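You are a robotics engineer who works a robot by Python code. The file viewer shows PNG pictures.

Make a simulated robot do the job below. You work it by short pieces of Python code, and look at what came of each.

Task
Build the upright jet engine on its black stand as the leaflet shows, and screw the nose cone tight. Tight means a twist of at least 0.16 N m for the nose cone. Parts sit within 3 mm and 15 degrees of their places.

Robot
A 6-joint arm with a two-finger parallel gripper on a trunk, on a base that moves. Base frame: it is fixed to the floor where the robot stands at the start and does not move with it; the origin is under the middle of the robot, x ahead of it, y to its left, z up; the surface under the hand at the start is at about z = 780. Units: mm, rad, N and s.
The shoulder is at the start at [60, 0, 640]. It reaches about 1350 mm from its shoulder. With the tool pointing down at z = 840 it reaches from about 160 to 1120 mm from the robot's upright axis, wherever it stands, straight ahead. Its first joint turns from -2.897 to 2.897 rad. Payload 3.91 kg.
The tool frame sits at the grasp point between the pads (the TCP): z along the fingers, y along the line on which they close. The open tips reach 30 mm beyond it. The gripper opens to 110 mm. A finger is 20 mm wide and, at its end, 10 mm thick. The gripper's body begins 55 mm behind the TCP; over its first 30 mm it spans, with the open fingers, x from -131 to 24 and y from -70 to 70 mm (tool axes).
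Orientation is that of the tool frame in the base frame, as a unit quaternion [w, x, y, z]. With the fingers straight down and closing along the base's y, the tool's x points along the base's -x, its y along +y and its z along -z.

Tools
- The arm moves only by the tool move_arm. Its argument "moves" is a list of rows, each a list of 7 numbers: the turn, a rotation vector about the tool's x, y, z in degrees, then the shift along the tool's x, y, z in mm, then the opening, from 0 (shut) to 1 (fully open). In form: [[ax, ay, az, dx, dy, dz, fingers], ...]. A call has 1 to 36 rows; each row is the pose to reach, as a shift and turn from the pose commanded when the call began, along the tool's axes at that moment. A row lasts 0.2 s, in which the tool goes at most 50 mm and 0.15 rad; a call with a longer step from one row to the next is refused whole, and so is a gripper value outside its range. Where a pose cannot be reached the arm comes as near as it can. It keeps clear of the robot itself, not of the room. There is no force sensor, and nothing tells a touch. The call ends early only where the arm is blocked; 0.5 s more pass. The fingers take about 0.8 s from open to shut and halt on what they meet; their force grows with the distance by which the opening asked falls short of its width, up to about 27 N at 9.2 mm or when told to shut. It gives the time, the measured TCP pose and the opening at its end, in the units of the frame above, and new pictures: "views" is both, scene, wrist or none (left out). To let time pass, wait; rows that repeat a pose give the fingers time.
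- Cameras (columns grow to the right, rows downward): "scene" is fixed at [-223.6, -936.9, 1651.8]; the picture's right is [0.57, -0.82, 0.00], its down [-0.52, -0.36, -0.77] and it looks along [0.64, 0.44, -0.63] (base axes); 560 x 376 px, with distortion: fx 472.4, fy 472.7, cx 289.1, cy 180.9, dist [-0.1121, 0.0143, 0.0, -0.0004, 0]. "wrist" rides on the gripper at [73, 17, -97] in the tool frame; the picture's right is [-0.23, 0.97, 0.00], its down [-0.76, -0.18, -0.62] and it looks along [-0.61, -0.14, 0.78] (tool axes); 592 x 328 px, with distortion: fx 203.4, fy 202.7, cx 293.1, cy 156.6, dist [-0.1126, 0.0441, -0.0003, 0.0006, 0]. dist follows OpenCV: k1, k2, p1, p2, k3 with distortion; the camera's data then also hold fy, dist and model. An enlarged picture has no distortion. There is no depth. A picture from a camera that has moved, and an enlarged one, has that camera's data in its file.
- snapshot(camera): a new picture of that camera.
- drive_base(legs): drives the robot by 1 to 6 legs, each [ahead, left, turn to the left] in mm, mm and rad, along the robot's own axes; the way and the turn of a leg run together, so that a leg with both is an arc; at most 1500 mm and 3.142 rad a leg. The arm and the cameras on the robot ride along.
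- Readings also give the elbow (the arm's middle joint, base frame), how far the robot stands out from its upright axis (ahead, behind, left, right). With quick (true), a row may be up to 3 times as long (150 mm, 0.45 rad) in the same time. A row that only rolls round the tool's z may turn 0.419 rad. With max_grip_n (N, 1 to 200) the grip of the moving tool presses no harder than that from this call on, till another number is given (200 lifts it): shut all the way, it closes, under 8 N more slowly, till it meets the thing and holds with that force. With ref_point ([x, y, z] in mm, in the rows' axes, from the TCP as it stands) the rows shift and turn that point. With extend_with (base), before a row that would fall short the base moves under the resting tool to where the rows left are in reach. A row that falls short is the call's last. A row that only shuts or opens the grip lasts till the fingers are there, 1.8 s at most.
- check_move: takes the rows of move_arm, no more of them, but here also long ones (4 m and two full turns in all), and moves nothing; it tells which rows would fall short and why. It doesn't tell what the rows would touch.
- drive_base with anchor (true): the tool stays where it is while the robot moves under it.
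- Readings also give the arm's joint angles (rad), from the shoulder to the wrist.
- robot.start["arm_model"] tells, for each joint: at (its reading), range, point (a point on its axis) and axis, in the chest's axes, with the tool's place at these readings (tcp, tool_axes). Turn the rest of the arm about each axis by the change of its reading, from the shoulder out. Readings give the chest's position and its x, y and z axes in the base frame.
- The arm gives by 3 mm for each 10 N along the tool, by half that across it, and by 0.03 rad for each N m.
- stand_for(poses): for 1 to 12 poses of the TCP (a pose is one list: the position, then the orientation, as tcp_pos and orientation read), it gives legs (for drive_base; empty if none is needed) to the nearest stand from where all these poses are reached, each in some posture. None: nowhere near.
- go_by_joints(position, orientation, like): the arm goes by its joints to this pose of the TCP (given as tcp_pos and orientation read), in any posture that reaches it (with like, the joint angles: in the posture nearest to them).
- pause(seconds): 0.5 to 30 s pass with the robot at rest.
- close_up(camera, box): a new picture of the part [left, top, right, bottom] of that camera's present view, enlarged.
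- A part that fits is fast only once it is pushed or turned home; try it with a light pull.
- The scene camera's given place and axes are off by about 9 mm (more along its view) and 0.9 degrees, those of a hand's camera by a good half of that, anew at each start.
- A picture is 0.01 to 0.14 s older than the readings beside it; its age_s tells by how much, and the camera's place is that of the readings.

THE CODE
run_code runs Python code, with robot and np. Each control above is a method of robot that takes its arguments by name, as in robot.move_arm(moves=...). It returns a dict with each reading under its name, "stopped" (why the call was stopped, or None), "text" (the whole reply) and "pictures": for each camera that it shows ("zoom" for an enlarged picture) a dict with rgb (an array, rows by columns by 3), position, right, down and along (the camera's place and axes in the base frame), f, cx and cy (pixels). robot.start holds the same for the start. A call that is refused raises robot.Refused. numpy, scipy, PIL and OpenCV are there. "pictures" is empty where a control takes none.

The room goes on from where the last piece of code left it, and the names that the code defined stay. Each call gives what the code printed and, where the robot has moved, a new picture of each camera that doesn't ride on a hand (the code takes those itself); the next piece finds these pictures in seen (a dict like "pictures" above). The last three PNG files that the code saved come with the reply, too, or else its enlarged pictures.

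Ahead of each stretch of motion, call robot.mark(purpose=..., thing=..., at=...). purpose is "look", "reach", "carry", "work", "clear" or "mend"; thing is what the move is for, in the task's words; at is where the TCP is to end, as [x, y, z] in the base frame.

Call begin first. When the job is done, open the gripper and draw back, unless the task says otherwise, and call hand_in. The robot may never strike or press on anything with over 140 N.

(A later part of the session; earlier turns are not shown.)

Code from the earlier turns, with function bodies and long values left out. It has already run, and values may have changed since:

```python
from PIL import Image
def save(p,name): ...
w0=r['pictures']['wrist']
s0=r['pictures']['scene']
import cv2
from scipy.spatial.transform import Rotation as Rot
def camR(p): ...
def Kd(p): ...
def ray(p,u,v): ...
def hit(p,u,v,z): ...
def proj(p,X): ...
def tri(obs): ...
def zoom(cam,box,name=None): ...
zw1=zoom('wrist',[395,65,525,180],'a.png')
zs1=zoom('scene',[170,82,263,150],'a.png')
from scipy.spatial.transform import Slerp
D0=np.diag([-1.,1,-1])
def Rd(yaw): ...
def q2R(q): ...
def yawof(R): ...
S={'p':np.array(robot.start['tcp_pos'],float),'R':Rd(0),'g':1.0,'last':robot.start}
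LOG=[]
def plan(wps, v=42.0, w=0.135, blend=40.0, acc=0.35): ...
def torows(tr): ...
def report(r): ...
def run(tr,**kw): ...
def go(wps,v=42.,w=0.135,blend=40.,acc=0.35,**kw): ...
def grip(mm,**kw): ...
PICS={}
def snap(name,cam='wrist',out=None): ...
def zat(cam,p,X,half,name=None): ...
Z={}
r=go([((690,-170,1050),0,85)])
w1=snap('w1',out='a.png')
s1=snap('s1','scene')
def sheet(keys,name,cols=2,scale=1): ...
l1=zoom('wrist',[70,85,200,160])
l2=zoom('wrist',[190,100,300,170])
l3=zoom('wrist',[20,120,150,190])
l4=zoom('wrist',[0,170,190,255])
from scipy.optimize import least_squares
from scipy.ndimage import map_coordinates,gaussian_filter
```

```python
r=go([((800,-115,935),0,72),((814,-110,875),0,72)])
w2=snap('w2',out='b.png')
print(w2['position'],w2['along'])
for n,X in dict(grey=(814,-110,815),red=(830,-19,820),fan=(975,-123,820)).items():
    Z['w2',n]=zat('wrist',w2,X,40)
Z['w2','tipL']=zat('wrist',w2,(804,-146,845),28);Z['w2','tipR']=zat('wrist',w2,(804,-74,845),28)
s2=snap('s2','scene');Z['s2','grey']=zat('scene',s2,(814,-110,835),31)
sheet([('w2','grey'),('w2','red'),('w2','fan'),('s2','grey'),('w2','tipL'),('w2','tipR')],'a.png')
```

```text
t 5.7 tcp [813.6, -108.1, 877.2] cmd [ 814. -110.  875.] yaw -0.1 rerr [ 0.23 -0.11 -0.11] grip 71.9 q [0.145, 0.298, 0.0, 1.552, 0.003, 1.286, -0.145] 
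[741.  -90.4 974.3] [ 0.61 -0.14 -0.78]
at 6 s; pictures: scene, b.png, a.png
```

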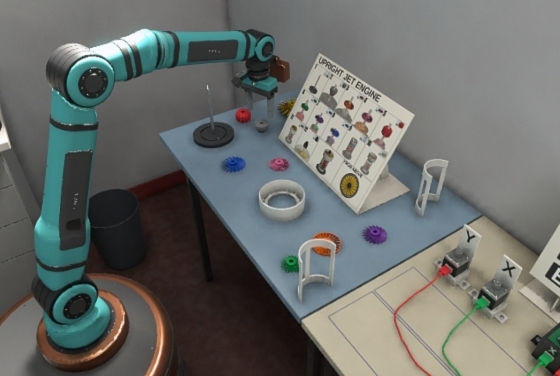

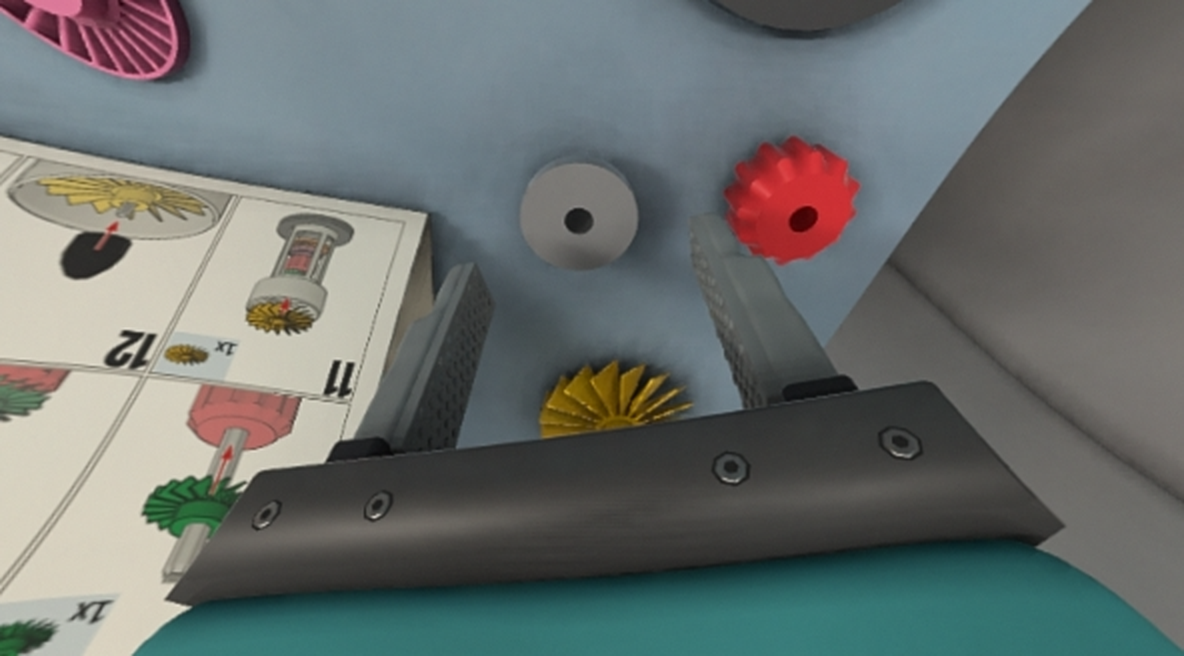

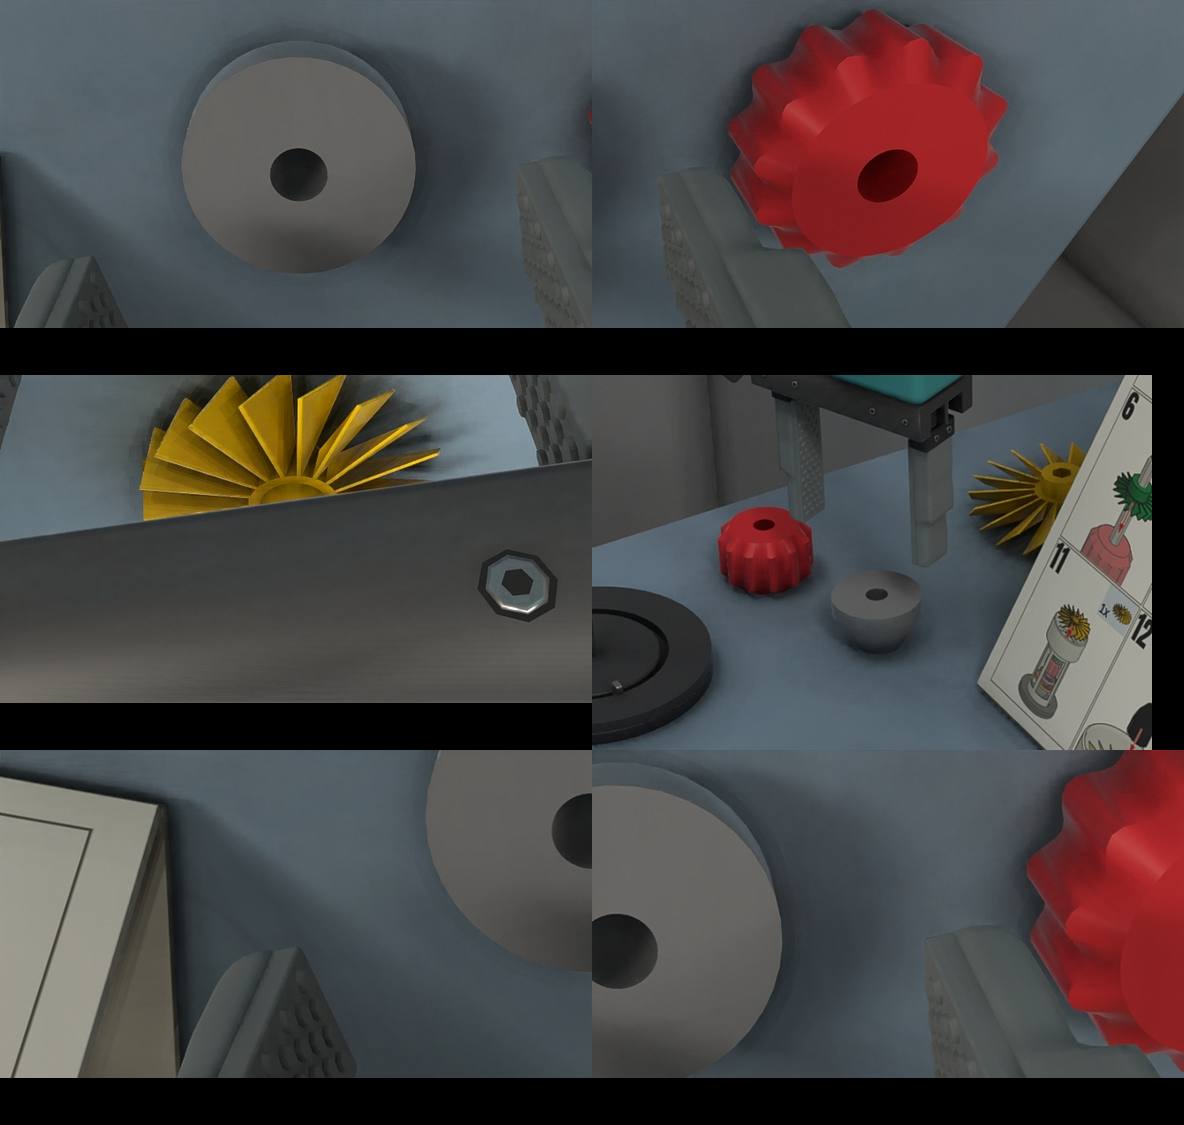

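```python
def norm_uv(p,uv):
    K,d=Kd(p);uv=np.asarray(uv,float).reshape(-1,1,2)
    return cv2.undistortPointsIter(uv,K,d,None,None,(3,50,1e-9)).reshape(-1,2)
def hitN(p,uv,z):
    n=norm_uv(p,uv);r=np.c_[n,np.ones(len(n))]@camR(p).T;o=np.array(p['position'])
    return o+r*((z-o[2])/r[:,2])[:,None]
def curve(kind,c,r,a=0,n=72,arc=(0,360)):
    if kind=='c':
        t=np.radians(np.linspace(arc[0],arc[1],n,endpoint=False));P=np.c_[np.cos(t),np.sin(t)]*r;T=np.c_[-np.sin(t),np.cos(t)]
    else:
        P=[];T=[]
        for k in range(6):
            th=np.radians(a+60*k);nn=np.array([np.cos(th),np.sin(th)]);tt=np.array([-nn[1],nn[0]])
            for s in np.linspace(-.4,.4,n//6): P.append(nn*r+tt*s*r);T.append(tt)
        P=np.array(P);T=np.array(T)
    return np.c_[P+np.array(c[:2]),np.full(len(P),c[2])],np.c_[T,np.zeros(len(T))]
def edges(p,P,T,search=6,sig=0.9,minG=1.2):
    im=p.get('_f')
    if im is None: im=p['_f']=np.stack([gaussian_filter(p['rgb'][...,k].astype(float),sig) for k in range(3)],-1)
    uv=proj(p,P);t=proj(p,P+0.05*T)-uv;t/=np.linalg.norm(t,axis=1)[:,None];nn=np.c_[t[:,1],-t[:,0]]
    s=np.arange(-search-1,search+1.01,.25);out=[]
    H,W=im.shape[:2]
    for i in range(len(P)):
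        q=uv[i]+s[:,None]*nn[i]
        if q[:,0].min()<1 or q[:,1].min()<1 or q[:,0].max()>W-2 or q[:,1].max()>H-2: continue
        pr=np.mean([np.stack([map_coordinates(im[...,k],[(q+j*t[i])[:,1],(q+j*t[i])[:,0]],order=1) for k in range(3)],-1) for j in(-1,0,1)],0)
        g=np.linalg.norm(pr[4:]-pr[:-4],axis=1);ss=s[2:-2]
        k=np.argmax(g*np.exp(-.5*(ss/(1.2*search))**2))
        if k<1 or k>len(g)-2 or g[k]<minG: continue
        lo=max(0,k-4);hi=min(len(g),k+5);w=np.clip(g[lo:hi]-.6*g[k],0,None)
        out.append(uv[i]+nn[i]*(w@ss[lo:hi])/w.sum())
    return np.array(out)
def sdist(kind,Q,c,r,a=0):
    d=Q[:,:2]-np.array(c[:2])
    if kind=='c': return np.linalg.norm(d,axis=1)-r
    th=np.radians(a+60*np.arange(6));return (d@np.array([np.cos(th),np.sin(th)])).max(1)-r
def fit(p,kind,c,r,a=0,arc=(0,360),searches=(8,4,2.5),fixr=False,n=72,minG=1.2):
    c=np.array(c,float);px=np.linalg.norm(c-p['position'])/p['f']
    for se in searches:
        uv=edges(p,*curve(kind,c,r,a,n,arc),search=se,minG=minG);Q=hitN(p,uv,c[2]);r0=r;a0=a
        f=lambda x:np.r_[sdist(kind,Q,x[:2],x[2],x[3])/px,(x[2]-r0)*(1e3 if fixr else 1e-3),(x[3]-a0)*1e-3]
        x=least_squares(f,[c[0],c[1],r,a],loss='cauchy',f_scale=se/5).x;c[:2]=x[:2];r=x[2];a=x[3]
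    e=f(x)[:-2];m=np.abs(e)<0.8
    return dict(kind=kind,c=c,r=r,a=a,uv=uv[m],n=norm_uv(p,uv[m]),rms=float(np.sqrt(np.mean(e[m]**2))),N=int(m.sum()),f=p['f'])
def draw(p,fits=(),pts=(),curves=()):
    im=np.ascontiguousarray(p['rgb'].copy())
    for F in fits:
        for u,v in F['uv']: im[int(round(v)),int(round(u))]=(0,255,0)
    for X in curves:
        for u,v in proj(p,X):
            if 0<=u<im.shape[1]-1 and 0<=v<im.shape[0]-1: im[int(round(v)),int(round(u))]=(255,255,0)
    for X in pts:
        u,v=proj(p,X)[0];cv2.drawMarker(im,(int(round(u)),int(round(v))),(255,0,255),cv2.MARKER_CROSS,9,1)
    return im
OBS={};ims=[]
def ob(pose,zk,feat,kind,uv,z,r,a=0,**kw):
    p=Z[pose,zk];c=hit(p,*uv,z) if len(uv)==2 else np.array(uv,float)
    F=fit(p,kind,c,r,a,**kw);OBS[pose,feat]=F
    print(pose,feat,F['c'],'r %.2f a %.1f rms %.2f N %d'%(F['r'],F['a'],F['rms'],F['N']));return F
def show(pose,zk,*feats): ims.append(draw(Z[pose,zk],[OBS[pose,f] for f in feats]))
for pose,uv in [('w0',(286,159)),('w1',(280,164.5)),('w2',(299,174)),('s2',(284,219))]:
    F=ob(pose,'grey','greyH','c',uv,815,6,searches=(4,2.5));ob(pose,'grey','greyO','c',F['c'],815,F['r']*4.05,searches=(5,3,2));show(pose,'grey','greyH','greyO')
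ob('w1','red','redH','c',(297,175),821,6,searches=(4,2.5));ob('w2','red','redH','c',(295,176),821,6,searches=(4,2.5));ob('s2','grey','redH','c',(171,149),821,6,searches=(3,2))
show('w2','red','redH')
for pose,uv in [('w0',(294,176)),('w1',(289,180))]:
    ob(pose,'pink','pinkO','c',uv,798,12);show(pose,'pink','pinkO')
for pose,uv in [('w0',(298,178)),('w1',(305,21))]:
    ob(pose,'blue','blueO','c',uv,798,12);show(pose,'blue','blueO')
sheet(ims,'a.png')
```

```text
w0 greyH [ 813.34 -108.71  815.  ] r 6.06 a 0.0 rms 0.05 N 72
w0 greyO [ 813.36 -108.75  815.  ] r 24.89 a 0.0 rms 0.24 N 66
w1 greyH [ 814.05 -110.56  815.  ] r 6.12 a 0.0 rms 0.05 N 72
w1 greyO [ 814.03 -110.55  815.  ] r 24.97 a 0.0 rms 0.18 N 69
w2 greyH [ 814.88 -110.42  815.  ] r 6.16 a 0.0 rms 0.07 N 72
w2 greyO [ 814.86 -110.4   815.  ] r 25.02 a 0.0 rms 0.24 N 68
s2 greyH [ 816.82 -108.78  815.  ] r 6.02 a 0.0 rms 0.08 N 72
s2 greyO [ 816.77 -108.76  815.  ] r 25.01 a 0.0 rms 0.18 N 72
w1 redH [830.6  -17.98 821.  ] r 6.11 a 0.0 rms 0.09 N 72
w2 redH [831.72 -17.65 821.  ] r 6.11 a 0.0 rms 0.08 N 72
s2 redH [831.66 -17.91 821.  ] r 5.96 a 0.0 rms 0.06 N 72
w0 pinkO [ 691.64 -265.57  798.  ] r 12.00 a 0.0 rms 0.11 N 72
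w1 pinkO [ 691.96 -268.52  798.  ] r 12.05 a 0.0 rms 0.14 N 72
w0 blueO [ 614.07 -149.04  798.  ] r 12.03 a 0.0 rms 0.10 N 72
w1 blueO [ 613.61 -151.79  798.  ] r 12.05 a 0.0 rms 0.09 N 42
at 6 s; pictures: a.png
```

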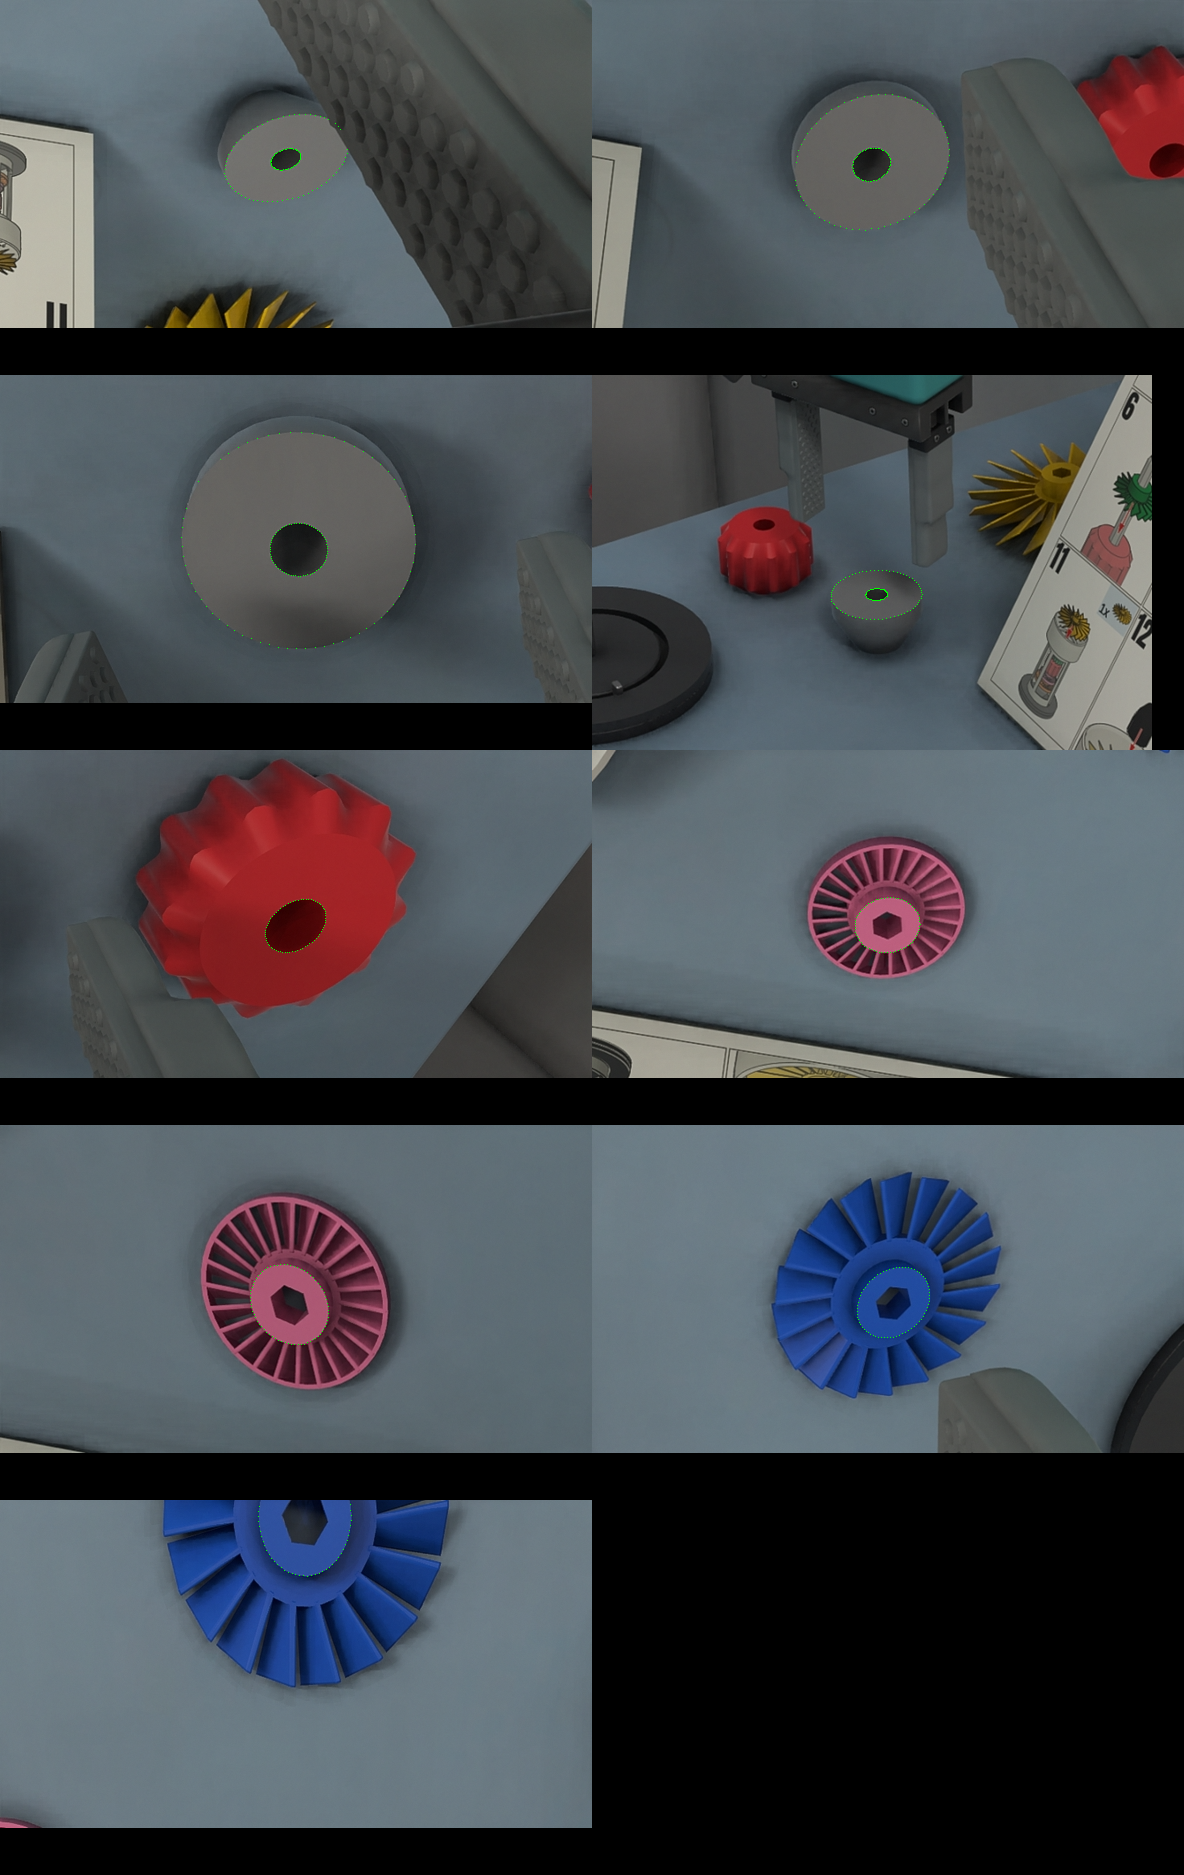

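```python
# nominal mount
Rm0=Rd(0).inv().as_matrix()@camR(w0)
def orth(M): U,_,V=np.linalg.svd(M);return U@V
Rm0=orth(np.mean([Rd(0).inv().as_matrix()@camR(w) for w in (w0,w1,w2)],0));tm0=np.array([73.,17,-97])
print(Rm0.T)
def with_pose(p,R,t):
    q=dict(p);q['position']=np.array(t);q['right'],q['down'],q['along']=R[:,0],R[:,1],R[:,2];return q
for k,uvs in [('tipL',[(299,196),(356,318)]),('tipR',[(334,188),(338,325)])]:
    q=with_pose(Z['w2',k],Rm0,tm0)
    print(k,hitN(q,uvs,30))
fL=zat('wrist',w2,(812,-146,870),45);fR=zat('wrist',w2,(812,-74,870),45)
def fingerlines(w):
    L=[]
    for s in(-1,1):
        y=s*w/2
        L+= [np.linspace((10,y,30),(10,y,-40),40),np.linspace((-10,y,30),(-10,y,-40),40),np.linspace((10,y,30),(-10,y,30),15),np.linspace((10,y,30),(10,y+s*10,30),8)]
    return L
sheet([draw(with_pose(f,Rm0,tm0),curves=fingerlines(71.9)) for f in (fL,fR)],'a.png',cols=1,scale=2)
```

```text
[[-0.23  0.97 -0.  ]
 [-0.76 -0.18 -0.62]
 [-0.61 -0.14  0.78]]
tipL [[  7.59 -39.67  30.  ]
 [-12.65 -39.69  30.  ]]
tipR [[  7.7   37.69  30.  ]
 [-11.87  36.81  30.  ]]
at 6 s; pictures: a.png
```

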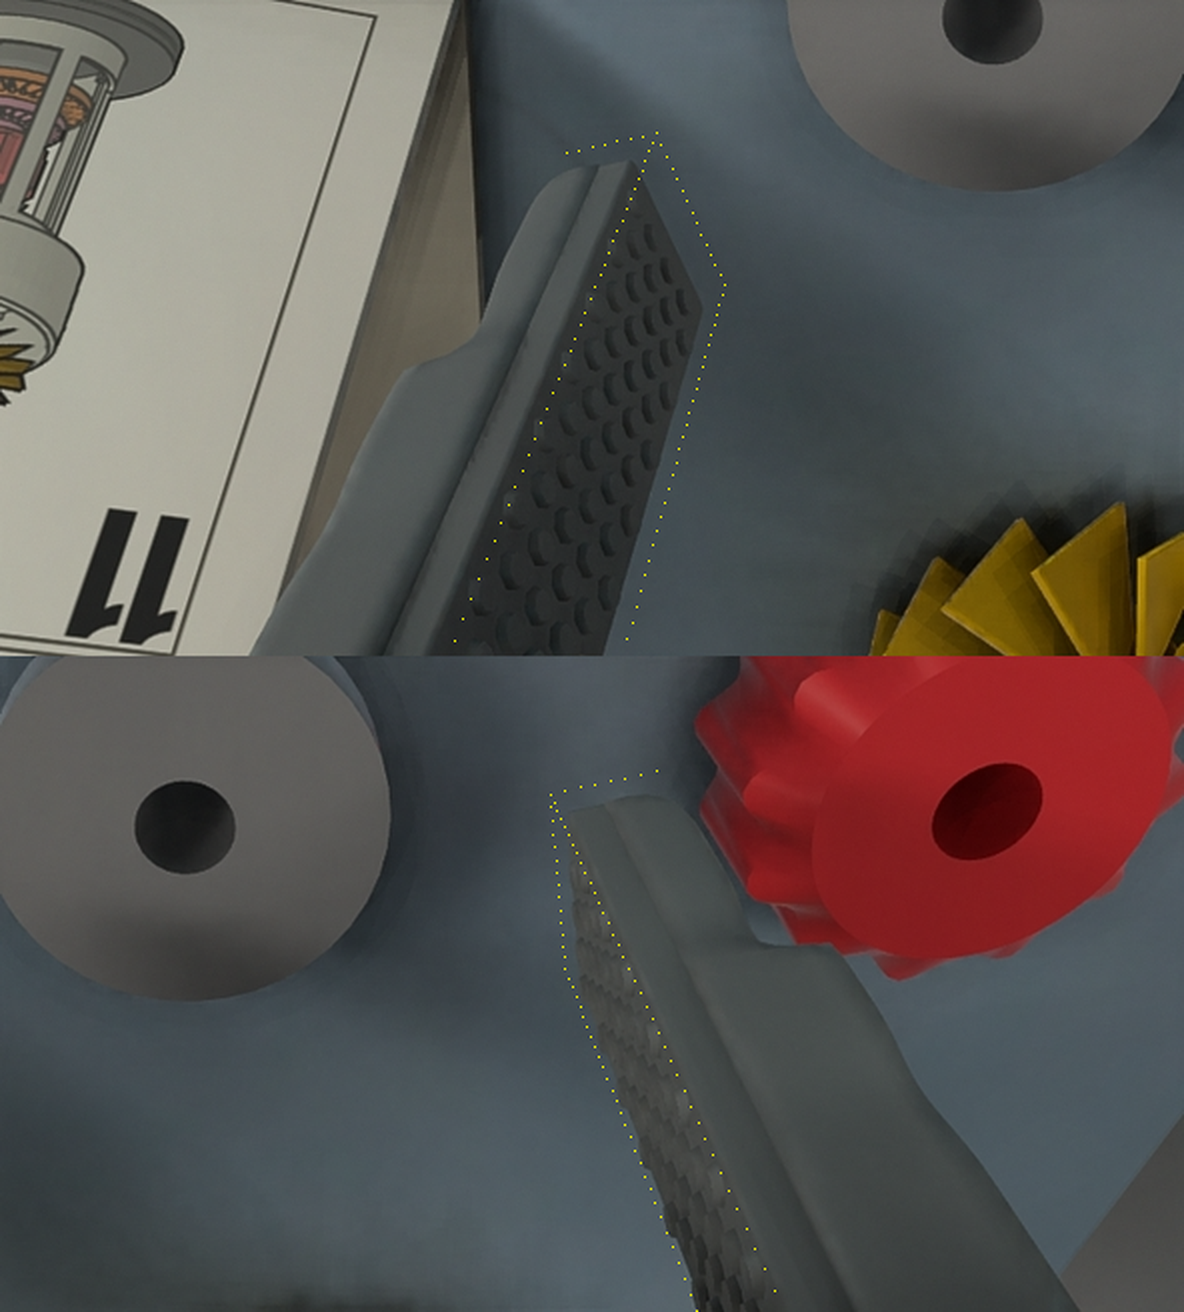

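```python
ims=[]
for k,uv,w in [(('w0','blue'),(346,257),110),(('w1','grey'),(370,74),84.7),(('w2','tipR'),(334,188),71.9)]:
    q=with_pose(Z[k],Rm0,tm0);print(w/2,hitN(q,[uv],30))
    u,v=uv;c=Z[k]['rgb'][v-30:v+50,u-30:u+70];c=cv2.resize(c,None,fx=5,fy=5,interpolation=cv2.INTER_CUBIC);cv2.drawMarker(c,(152,152),(255,0,255),cv2.MARKER_CROSS,9,1);ims.append(c)
sheet(ims,'a.png')
```

```text
55.0 [[ 7.68 57.31 30.  ]]
42.35 [[ 7.42 44.42 30.  ]]
35.95 [[ 7.7  37.69 30.  ]]
at 6 s; pictures: a.png
```

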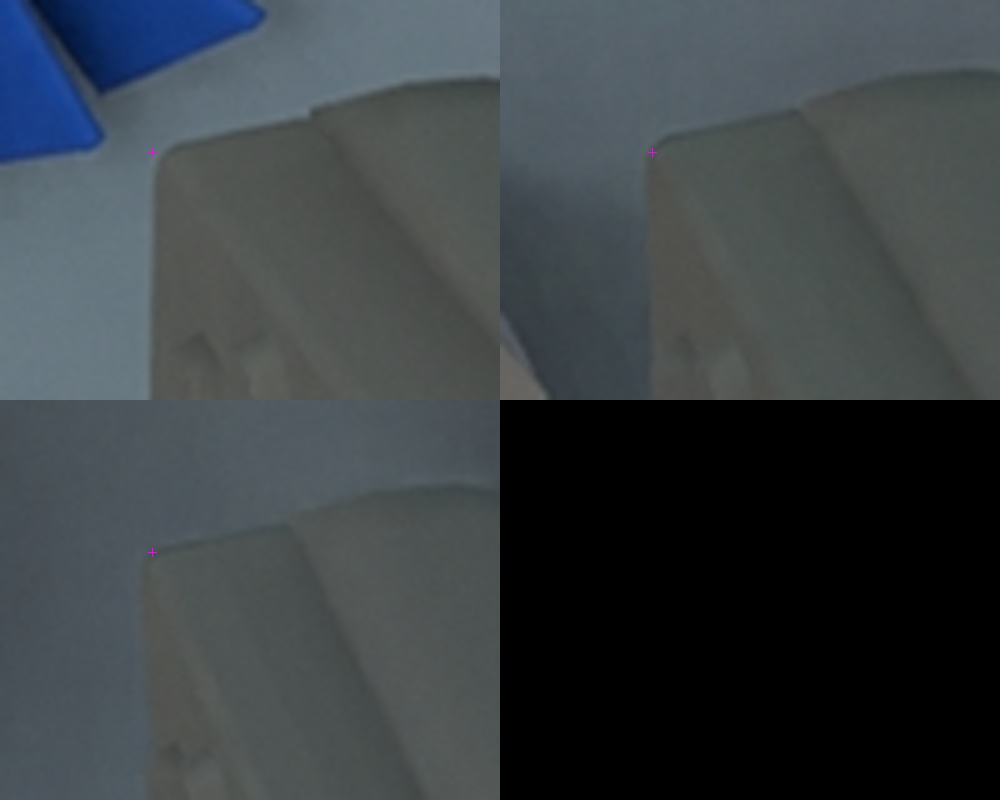

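```python
robot.mark(purpose='reach',thing='grey tail cone',at=[815.3,-111,830])
r=go([((815.3,-112.5,828),0,62)],v=25)
w3=snap('w3');Z['w3','grey']=zat('wrist',w3,(814.9,-110.4,815),48)
r=grip(36)
w4=snap('w4');Z['w4','grey']=zat('wrist',w4,(814.9,-110.4,815),48)
s4=snap('s4','scene');Z['s4','grey']=zat('scene',s4,(814,-110,815),31)
for pose in('w3','w4'):
    F=ob(pose,'grey','greyH','c',(814.9,-110.4,815),815,6.15,searches=(12,4,2.5));ob(pose,'grey','greyO','c',F['c'],815,F['r']*4.05,searches=(5,3,2))
sheet([('w3','grey'),('w4','grey'),('s4','grey')],'a.png')
```

```text
t 7.7 tcp [817.0, -110.8, 829.4] cmd [ 815.3 -112.5  828. ] yaw -0.0 rerr [-0.11  0.    0.  ] grip 62.0 q [0.147, 0.321, 0.0, 1.611, 0.0, 1.208, -0.145] 
t 8.6 tcp [815.5, -111.6, 830.1] cmd [ 815.3 -112.5  828. ] yaw -0.1 rerr [-0.11  0.11 -0.11] grip 49.0 q [0.147, 0.321, 0.0, 1.609, 0.0, 1.21, -0.147] 
w3 greyH [ 814.75 -111.38  815.  ] r 6.17 a 0.0 rms 0.09 N 72
w3 greyO [ 814.71 -111.34  815.  ] r 25.04 a 0.0 rms 0.28 N 69
w4 greyH [ 814.29 -111.94  815.  ] r 6.09 a 0.0 rms 0.07 N 72
w4 greyO [ 814.24 -111.91  815.  ] r 24.71 a 0.0 rms 0.31 N 63
at 9 s; pictures: scene, a.png
```

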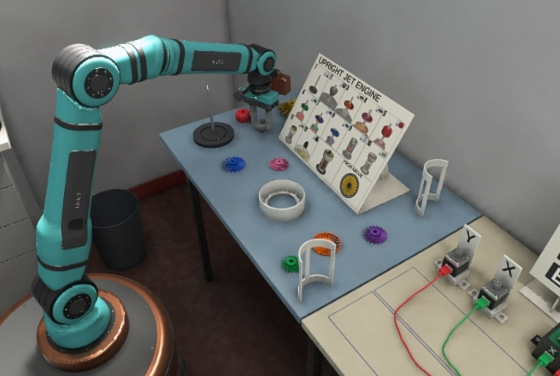

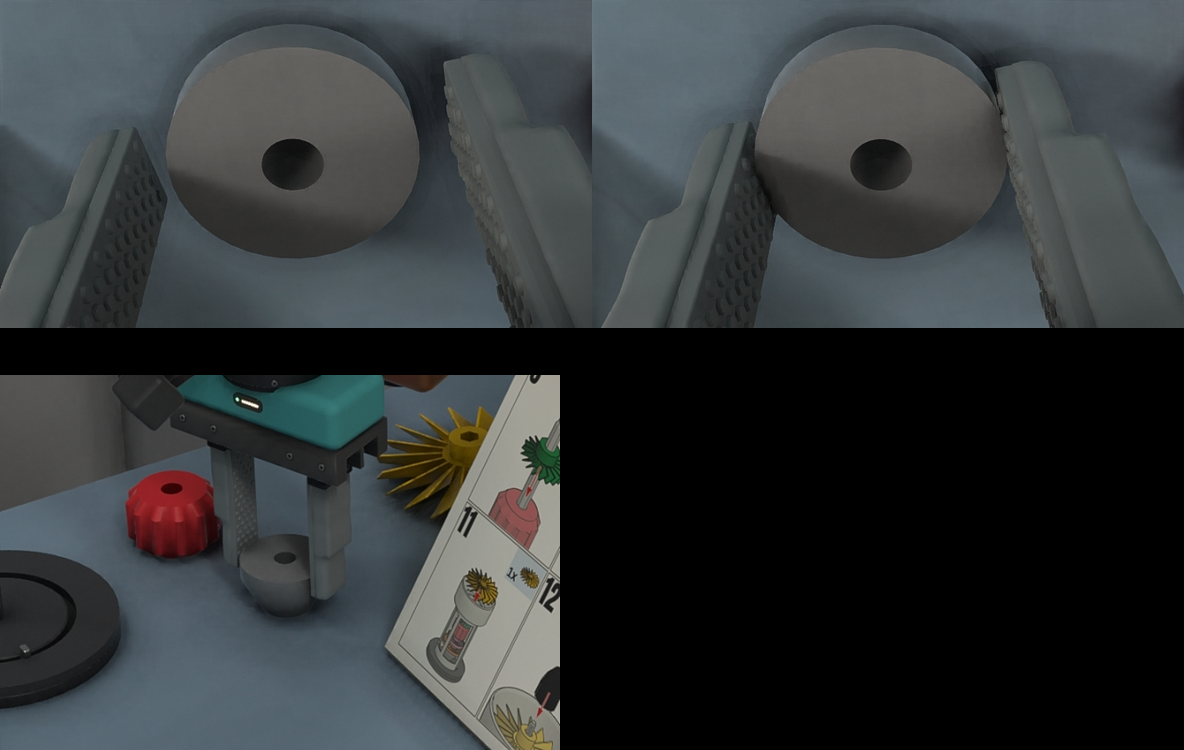

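```python
MOUNT={'R':Rm0.copy(),'t':np.array([72.5,17.4,-92.5])}
def cp(p,pose):
    P,R=PICS[pose]['cmd'];return with_pose(p,R.as_matrix()@MOUNT['R'],P+R.apply(MOUNT['t']))
def tp(p): return with_pose(p,MOUNT['R'],MOUNT['t'])
def wz(pose,key,X,half=28):
    z=zat('wrist',cp(PICS[pose],pose),X,half);Z[pose,key]=cp(z,pose);return Z[pose,key]
def toolpt(x): return S['p']+S['R'].apply(x)
robot.mark(purpose='carry',thing='grey tail cone',at=[700,4,925])
r=go([((812,-108,930),0,None),((732,-8,1032),0,None)])
w5=snap('w5',out='b.png')
wz('w5','tip',(699.6,3,962),28);wz('w5','held',toolpt((0,0,20)),48);wz('w5','stand',(700,3,790),50);wz('w5','red',(830,-19,814),28);wz('w5','fan',(975,-123,812),28)
s5=snap('s5','scene');Z['s5','tip']=zat('scene',s5,(705,0,990),31)
sheet([('w5','tip'),('w5','held'),('w5','stand'),('s5','tip')],'a.png')
```

```text
t 11.0 tcp [732.8, -6.3, 1033.4] cmd [ 732.   -8. 1032.] yaw -0.1 rerr [-0.11  0.11 -0.11] grip 49.0 q [0.009, 0.124, 0.0, 1.497, 0.0, 1.52, -0.009]
at 11 s; pictures: scene, b.png, a.png
```

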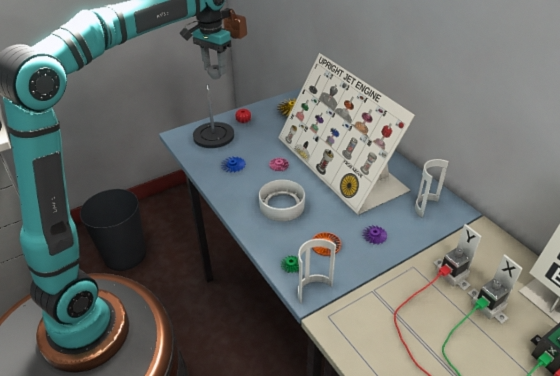

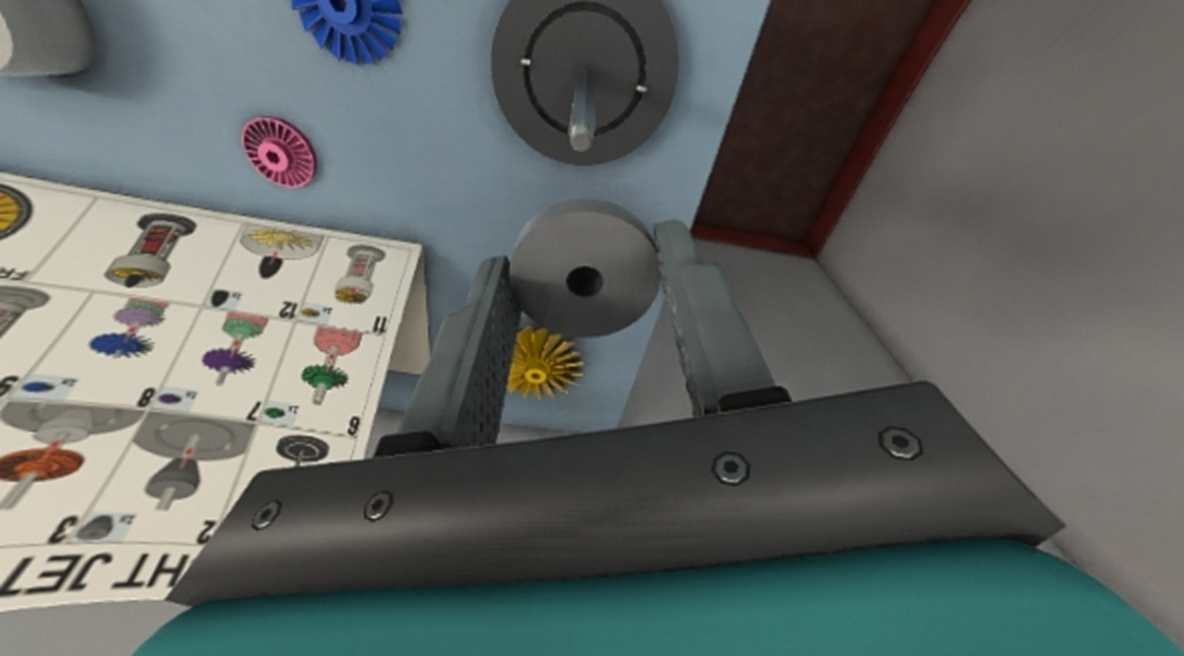

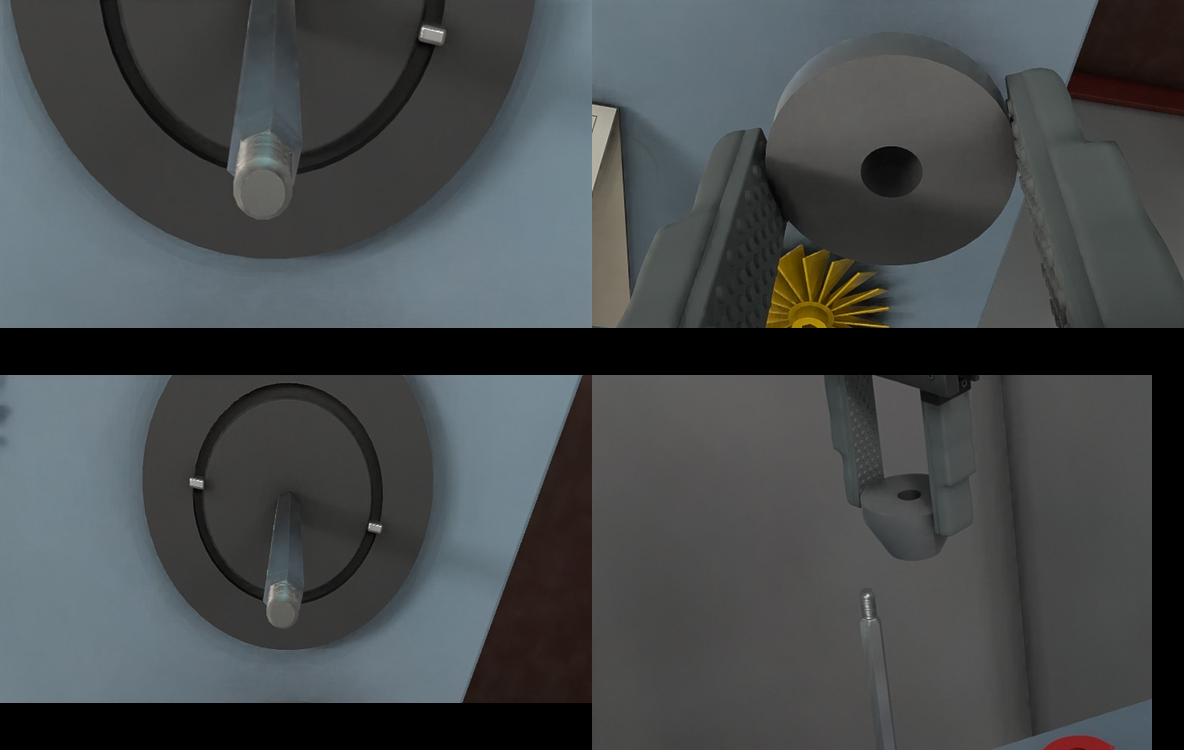

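```python
for k in list(Z):
    if k[0][0]=='w': Z[k]=cp(Z[k],k[0])
wz('w5','pink',(691,-267,792),28);wz('w5','blue',(613,-152,792),28)
Z['s5','stand']=zat('scene',s5,(703,3,796),31);Z['s5','red']=zat('scene',s5,(900,-70,815),31);Z['s5','blue']=zat('scene',s5,(650,-210,796),31)
ims=[]
ob('w5','tip','tip','c',(262,191),968.5,3,searches=(4,2.5),minG=.6);show('w5','tip','tip')
ob('w1','tip','tip','c',(346,159),968.5,3,searches=(4,2.5),minG=.6);show('w1','tip','tip')
for pose in('w5','w1','w0','s5'):
    c0=(699.6,3,792) if pose!='s5' else (705,6,794)
    F=ob(pose,'stand','standO','c',c0,792,69,searches=(14,5,2.5));ob(pose,'stand','grooveO','c',F['c'],792,44.5,searches=(5,3,2));show(pose,'stand','standO','grooveO')
sheet(ims,'a.png')
sheet([('w5','pink'),('w5','blue'),('w5','fan'),('w5','red'),('s5','red'),('s5','blue')],'b.png')
```

```text
w5 tip [700.3   -1.89 968.5 ] r 3.02 a 0.0 rms 0.19 N 49
w1 tip [700.4   1.9 968.5] r 3.01 a 0.0 rms 0.08 N 68
w5 standO [698.65  -0.62 792.  ] r 68.20 a 0.0 rms 0.13 N 53
w5 grooveO [698.75  -0.69 792.  ] r 44.84 a 0.0 rms 0.14 N 65
w1 standO [698.95   0.25 792.  ] r 68.72 a 0.0 rms 0.25 N 19
w1 grooveO [699.17   0.67 792.  ] r 44.91 a 0.0 rms 0.12 N 49
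w0 standO [697.26   3.44 792.  ] r 68.42 a 0.0 rms 0.38 N 40
w0 grooveO [697.45   3.48 792.  ] r 44.87 a 0.0 rms 0.35 N 64
s5 standO [705.     6.47 794.  ] r 68.26 a 0.0 rms 0.38 N 70
s5 grooveO [705.02   6.49 794.  ] r 44.87 a 0.0 rms 0.25 N 68
at 11 s; pictures: a.png, b.png
```

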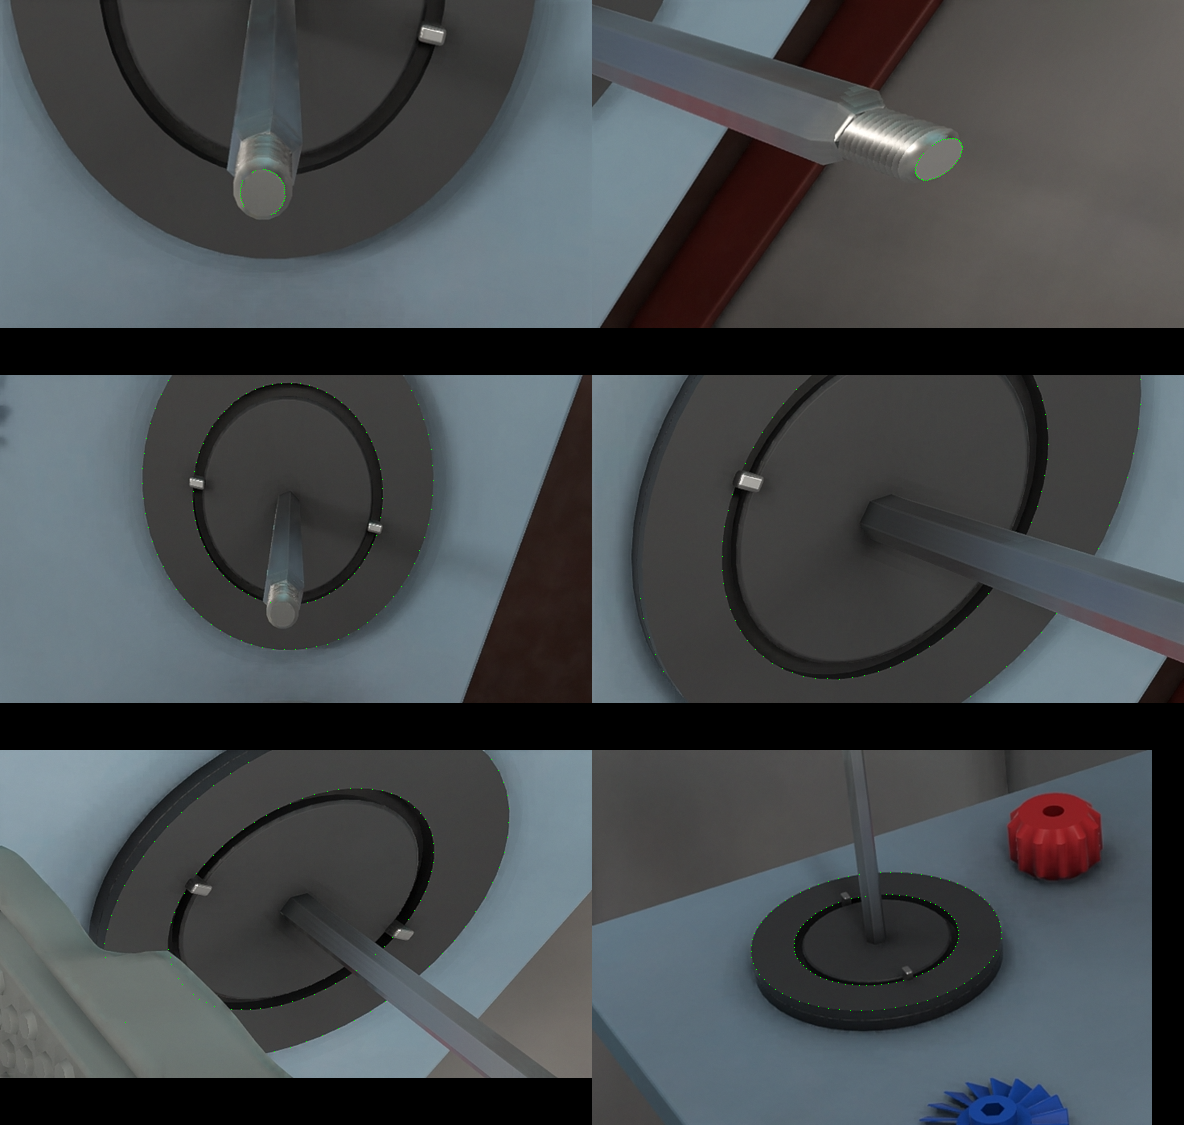

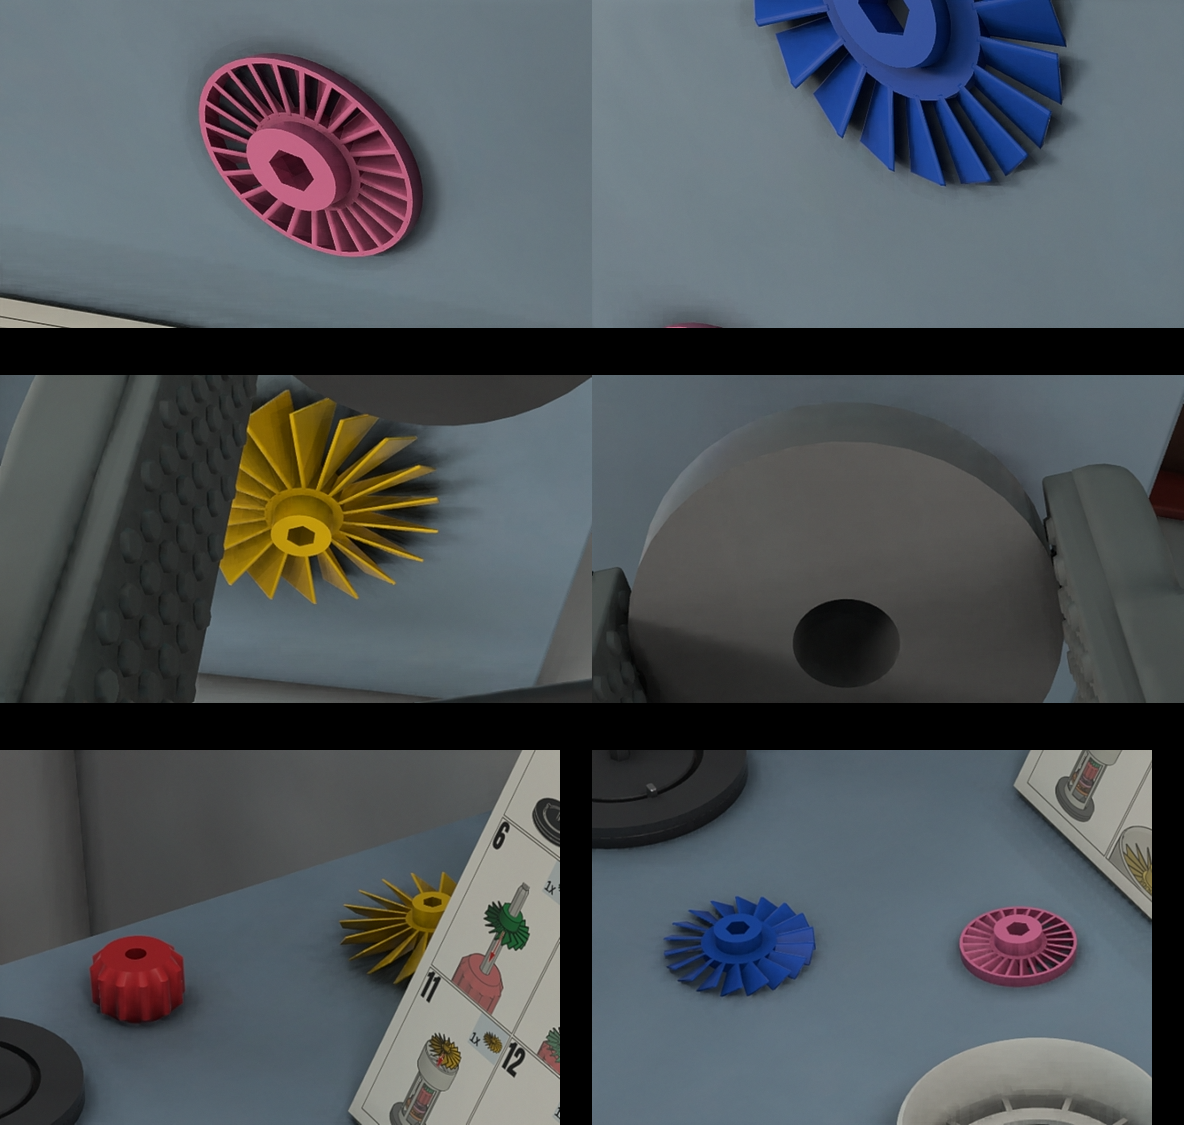

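```python
ims=[]
ob('w5','pink','pinkO','c',(291,171),792,12);ob('w5','fan','fanO','c',(301,161),814,12,searches=(5,3,2));ob('w1','fan','fanO','c',(240,153),814,12,searches=(5,3,2))
ob('s5','red','fanO','c',(431,152),820,12,searches=(3,2));ob('s5','blue','blueO','c',(145,178),798,12,searches=(3,2));ob('s5','blue','pinkO','c',(426,178),798,12,searches=(3,2))
ob('w0','orange','orangeO','c',(493,-551,792),792,12,searches=(15,5,3,2));ob('w0','purple','purpleO','c',(589,-637,792),792,12,searches=(15,5,3,2))
show('w0','orange','orangeO');show('w0','purple','purpleO')
ob('s0','purple','purpleO','c',(589,-637,795),795,12,searches=(8,4,2));show('s0','purple','purpleO')
# held cone, tool frame
def fit_tool(z,feats,c,R_known,**kw):
    q=tp(z);c=np.array(c,float)
    for it in range(3):
        F=fit(q,'c',c,R_known,searches=(10,4,2.5) if it==0 else (2.5,),**kw);o=MOUNT['t'];c=o+(F['c']-o)*R_known/F['r']
    return c,F
c,F=fit_tool(Z['w5','held'],None,(0,0,20),25);print('held cone',c,F['rms'],F['N'])
def fit_tilt(q,F,r,c):
    n=np.c_[F['n'],np.ones(len(F['n']))]@camR(q).T;o=q['position']
    def f(x):
        N=np.array([x[3],x[4],1]);t=((x[:3]-o)@N)/(n@N);return np.linalg.norm(o+n*t[:,None]-x[:3],axis=1)-r
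    x=least_squares(f,np.r_[c,0,0]).x;return x[:3],np.degrees(x[3:])
print(fit_tilt(tp(Z['w5','held']),F,25,c))
ob('s5','tip','heldH','c',(317,120),1016,6.1,searches=(3,2));show('s5','tip','heldH')
sheet(ims,'a.png')
```

```text
w5 pinkO [ 692.92 -268.54  792.  ] r 11.96 a 0.0 rms 0.09 N 72
w5 fanO [ 973.94 -121.78  814.  ] r 11.79 a 0.0 rms 0.12 N 72
w1 fanO [ 974.8  -123.29  814.  ] r 11.87 a 0.0 rms 0.12 N 72
s5 fanO [ 977.18 -122.33  820.  ] r 11.98 a 0.0 rms 0.15 N 54
s5 blueO [ 617.36 -150.1   798.  ] r 12.00 a 0.0 rms 0.22 N 71
s5 pinkO [ 696.12 -265.58  798.  ] r 12.03 a 0.0 rms 0.14 N 72
w0 orangeO [ 493.56 -553.91  792.  ] r 9.45 a 0.0 rms 0.39 N 26
w0 purpleO [ 590.36 -637.33  792.  ] r 8.67 a 0.0 rms 0.45 N 27
s0 purpleO [ 588.49 -637.52  795.  ] r 13.78 a 0.0 rms 0.35 N 31
held cone [-0.75 -0.04 19.46] 0.3398756387860667 61
(array([-0.55, -0.  , 19.08]), array([0.5 , 0.24]))
s5 heldH [ 735.07   -1.18 1016.  ] r 6.03 a 0.0 rms 0.13 N 72
at 11 s; pictures: a.png
```

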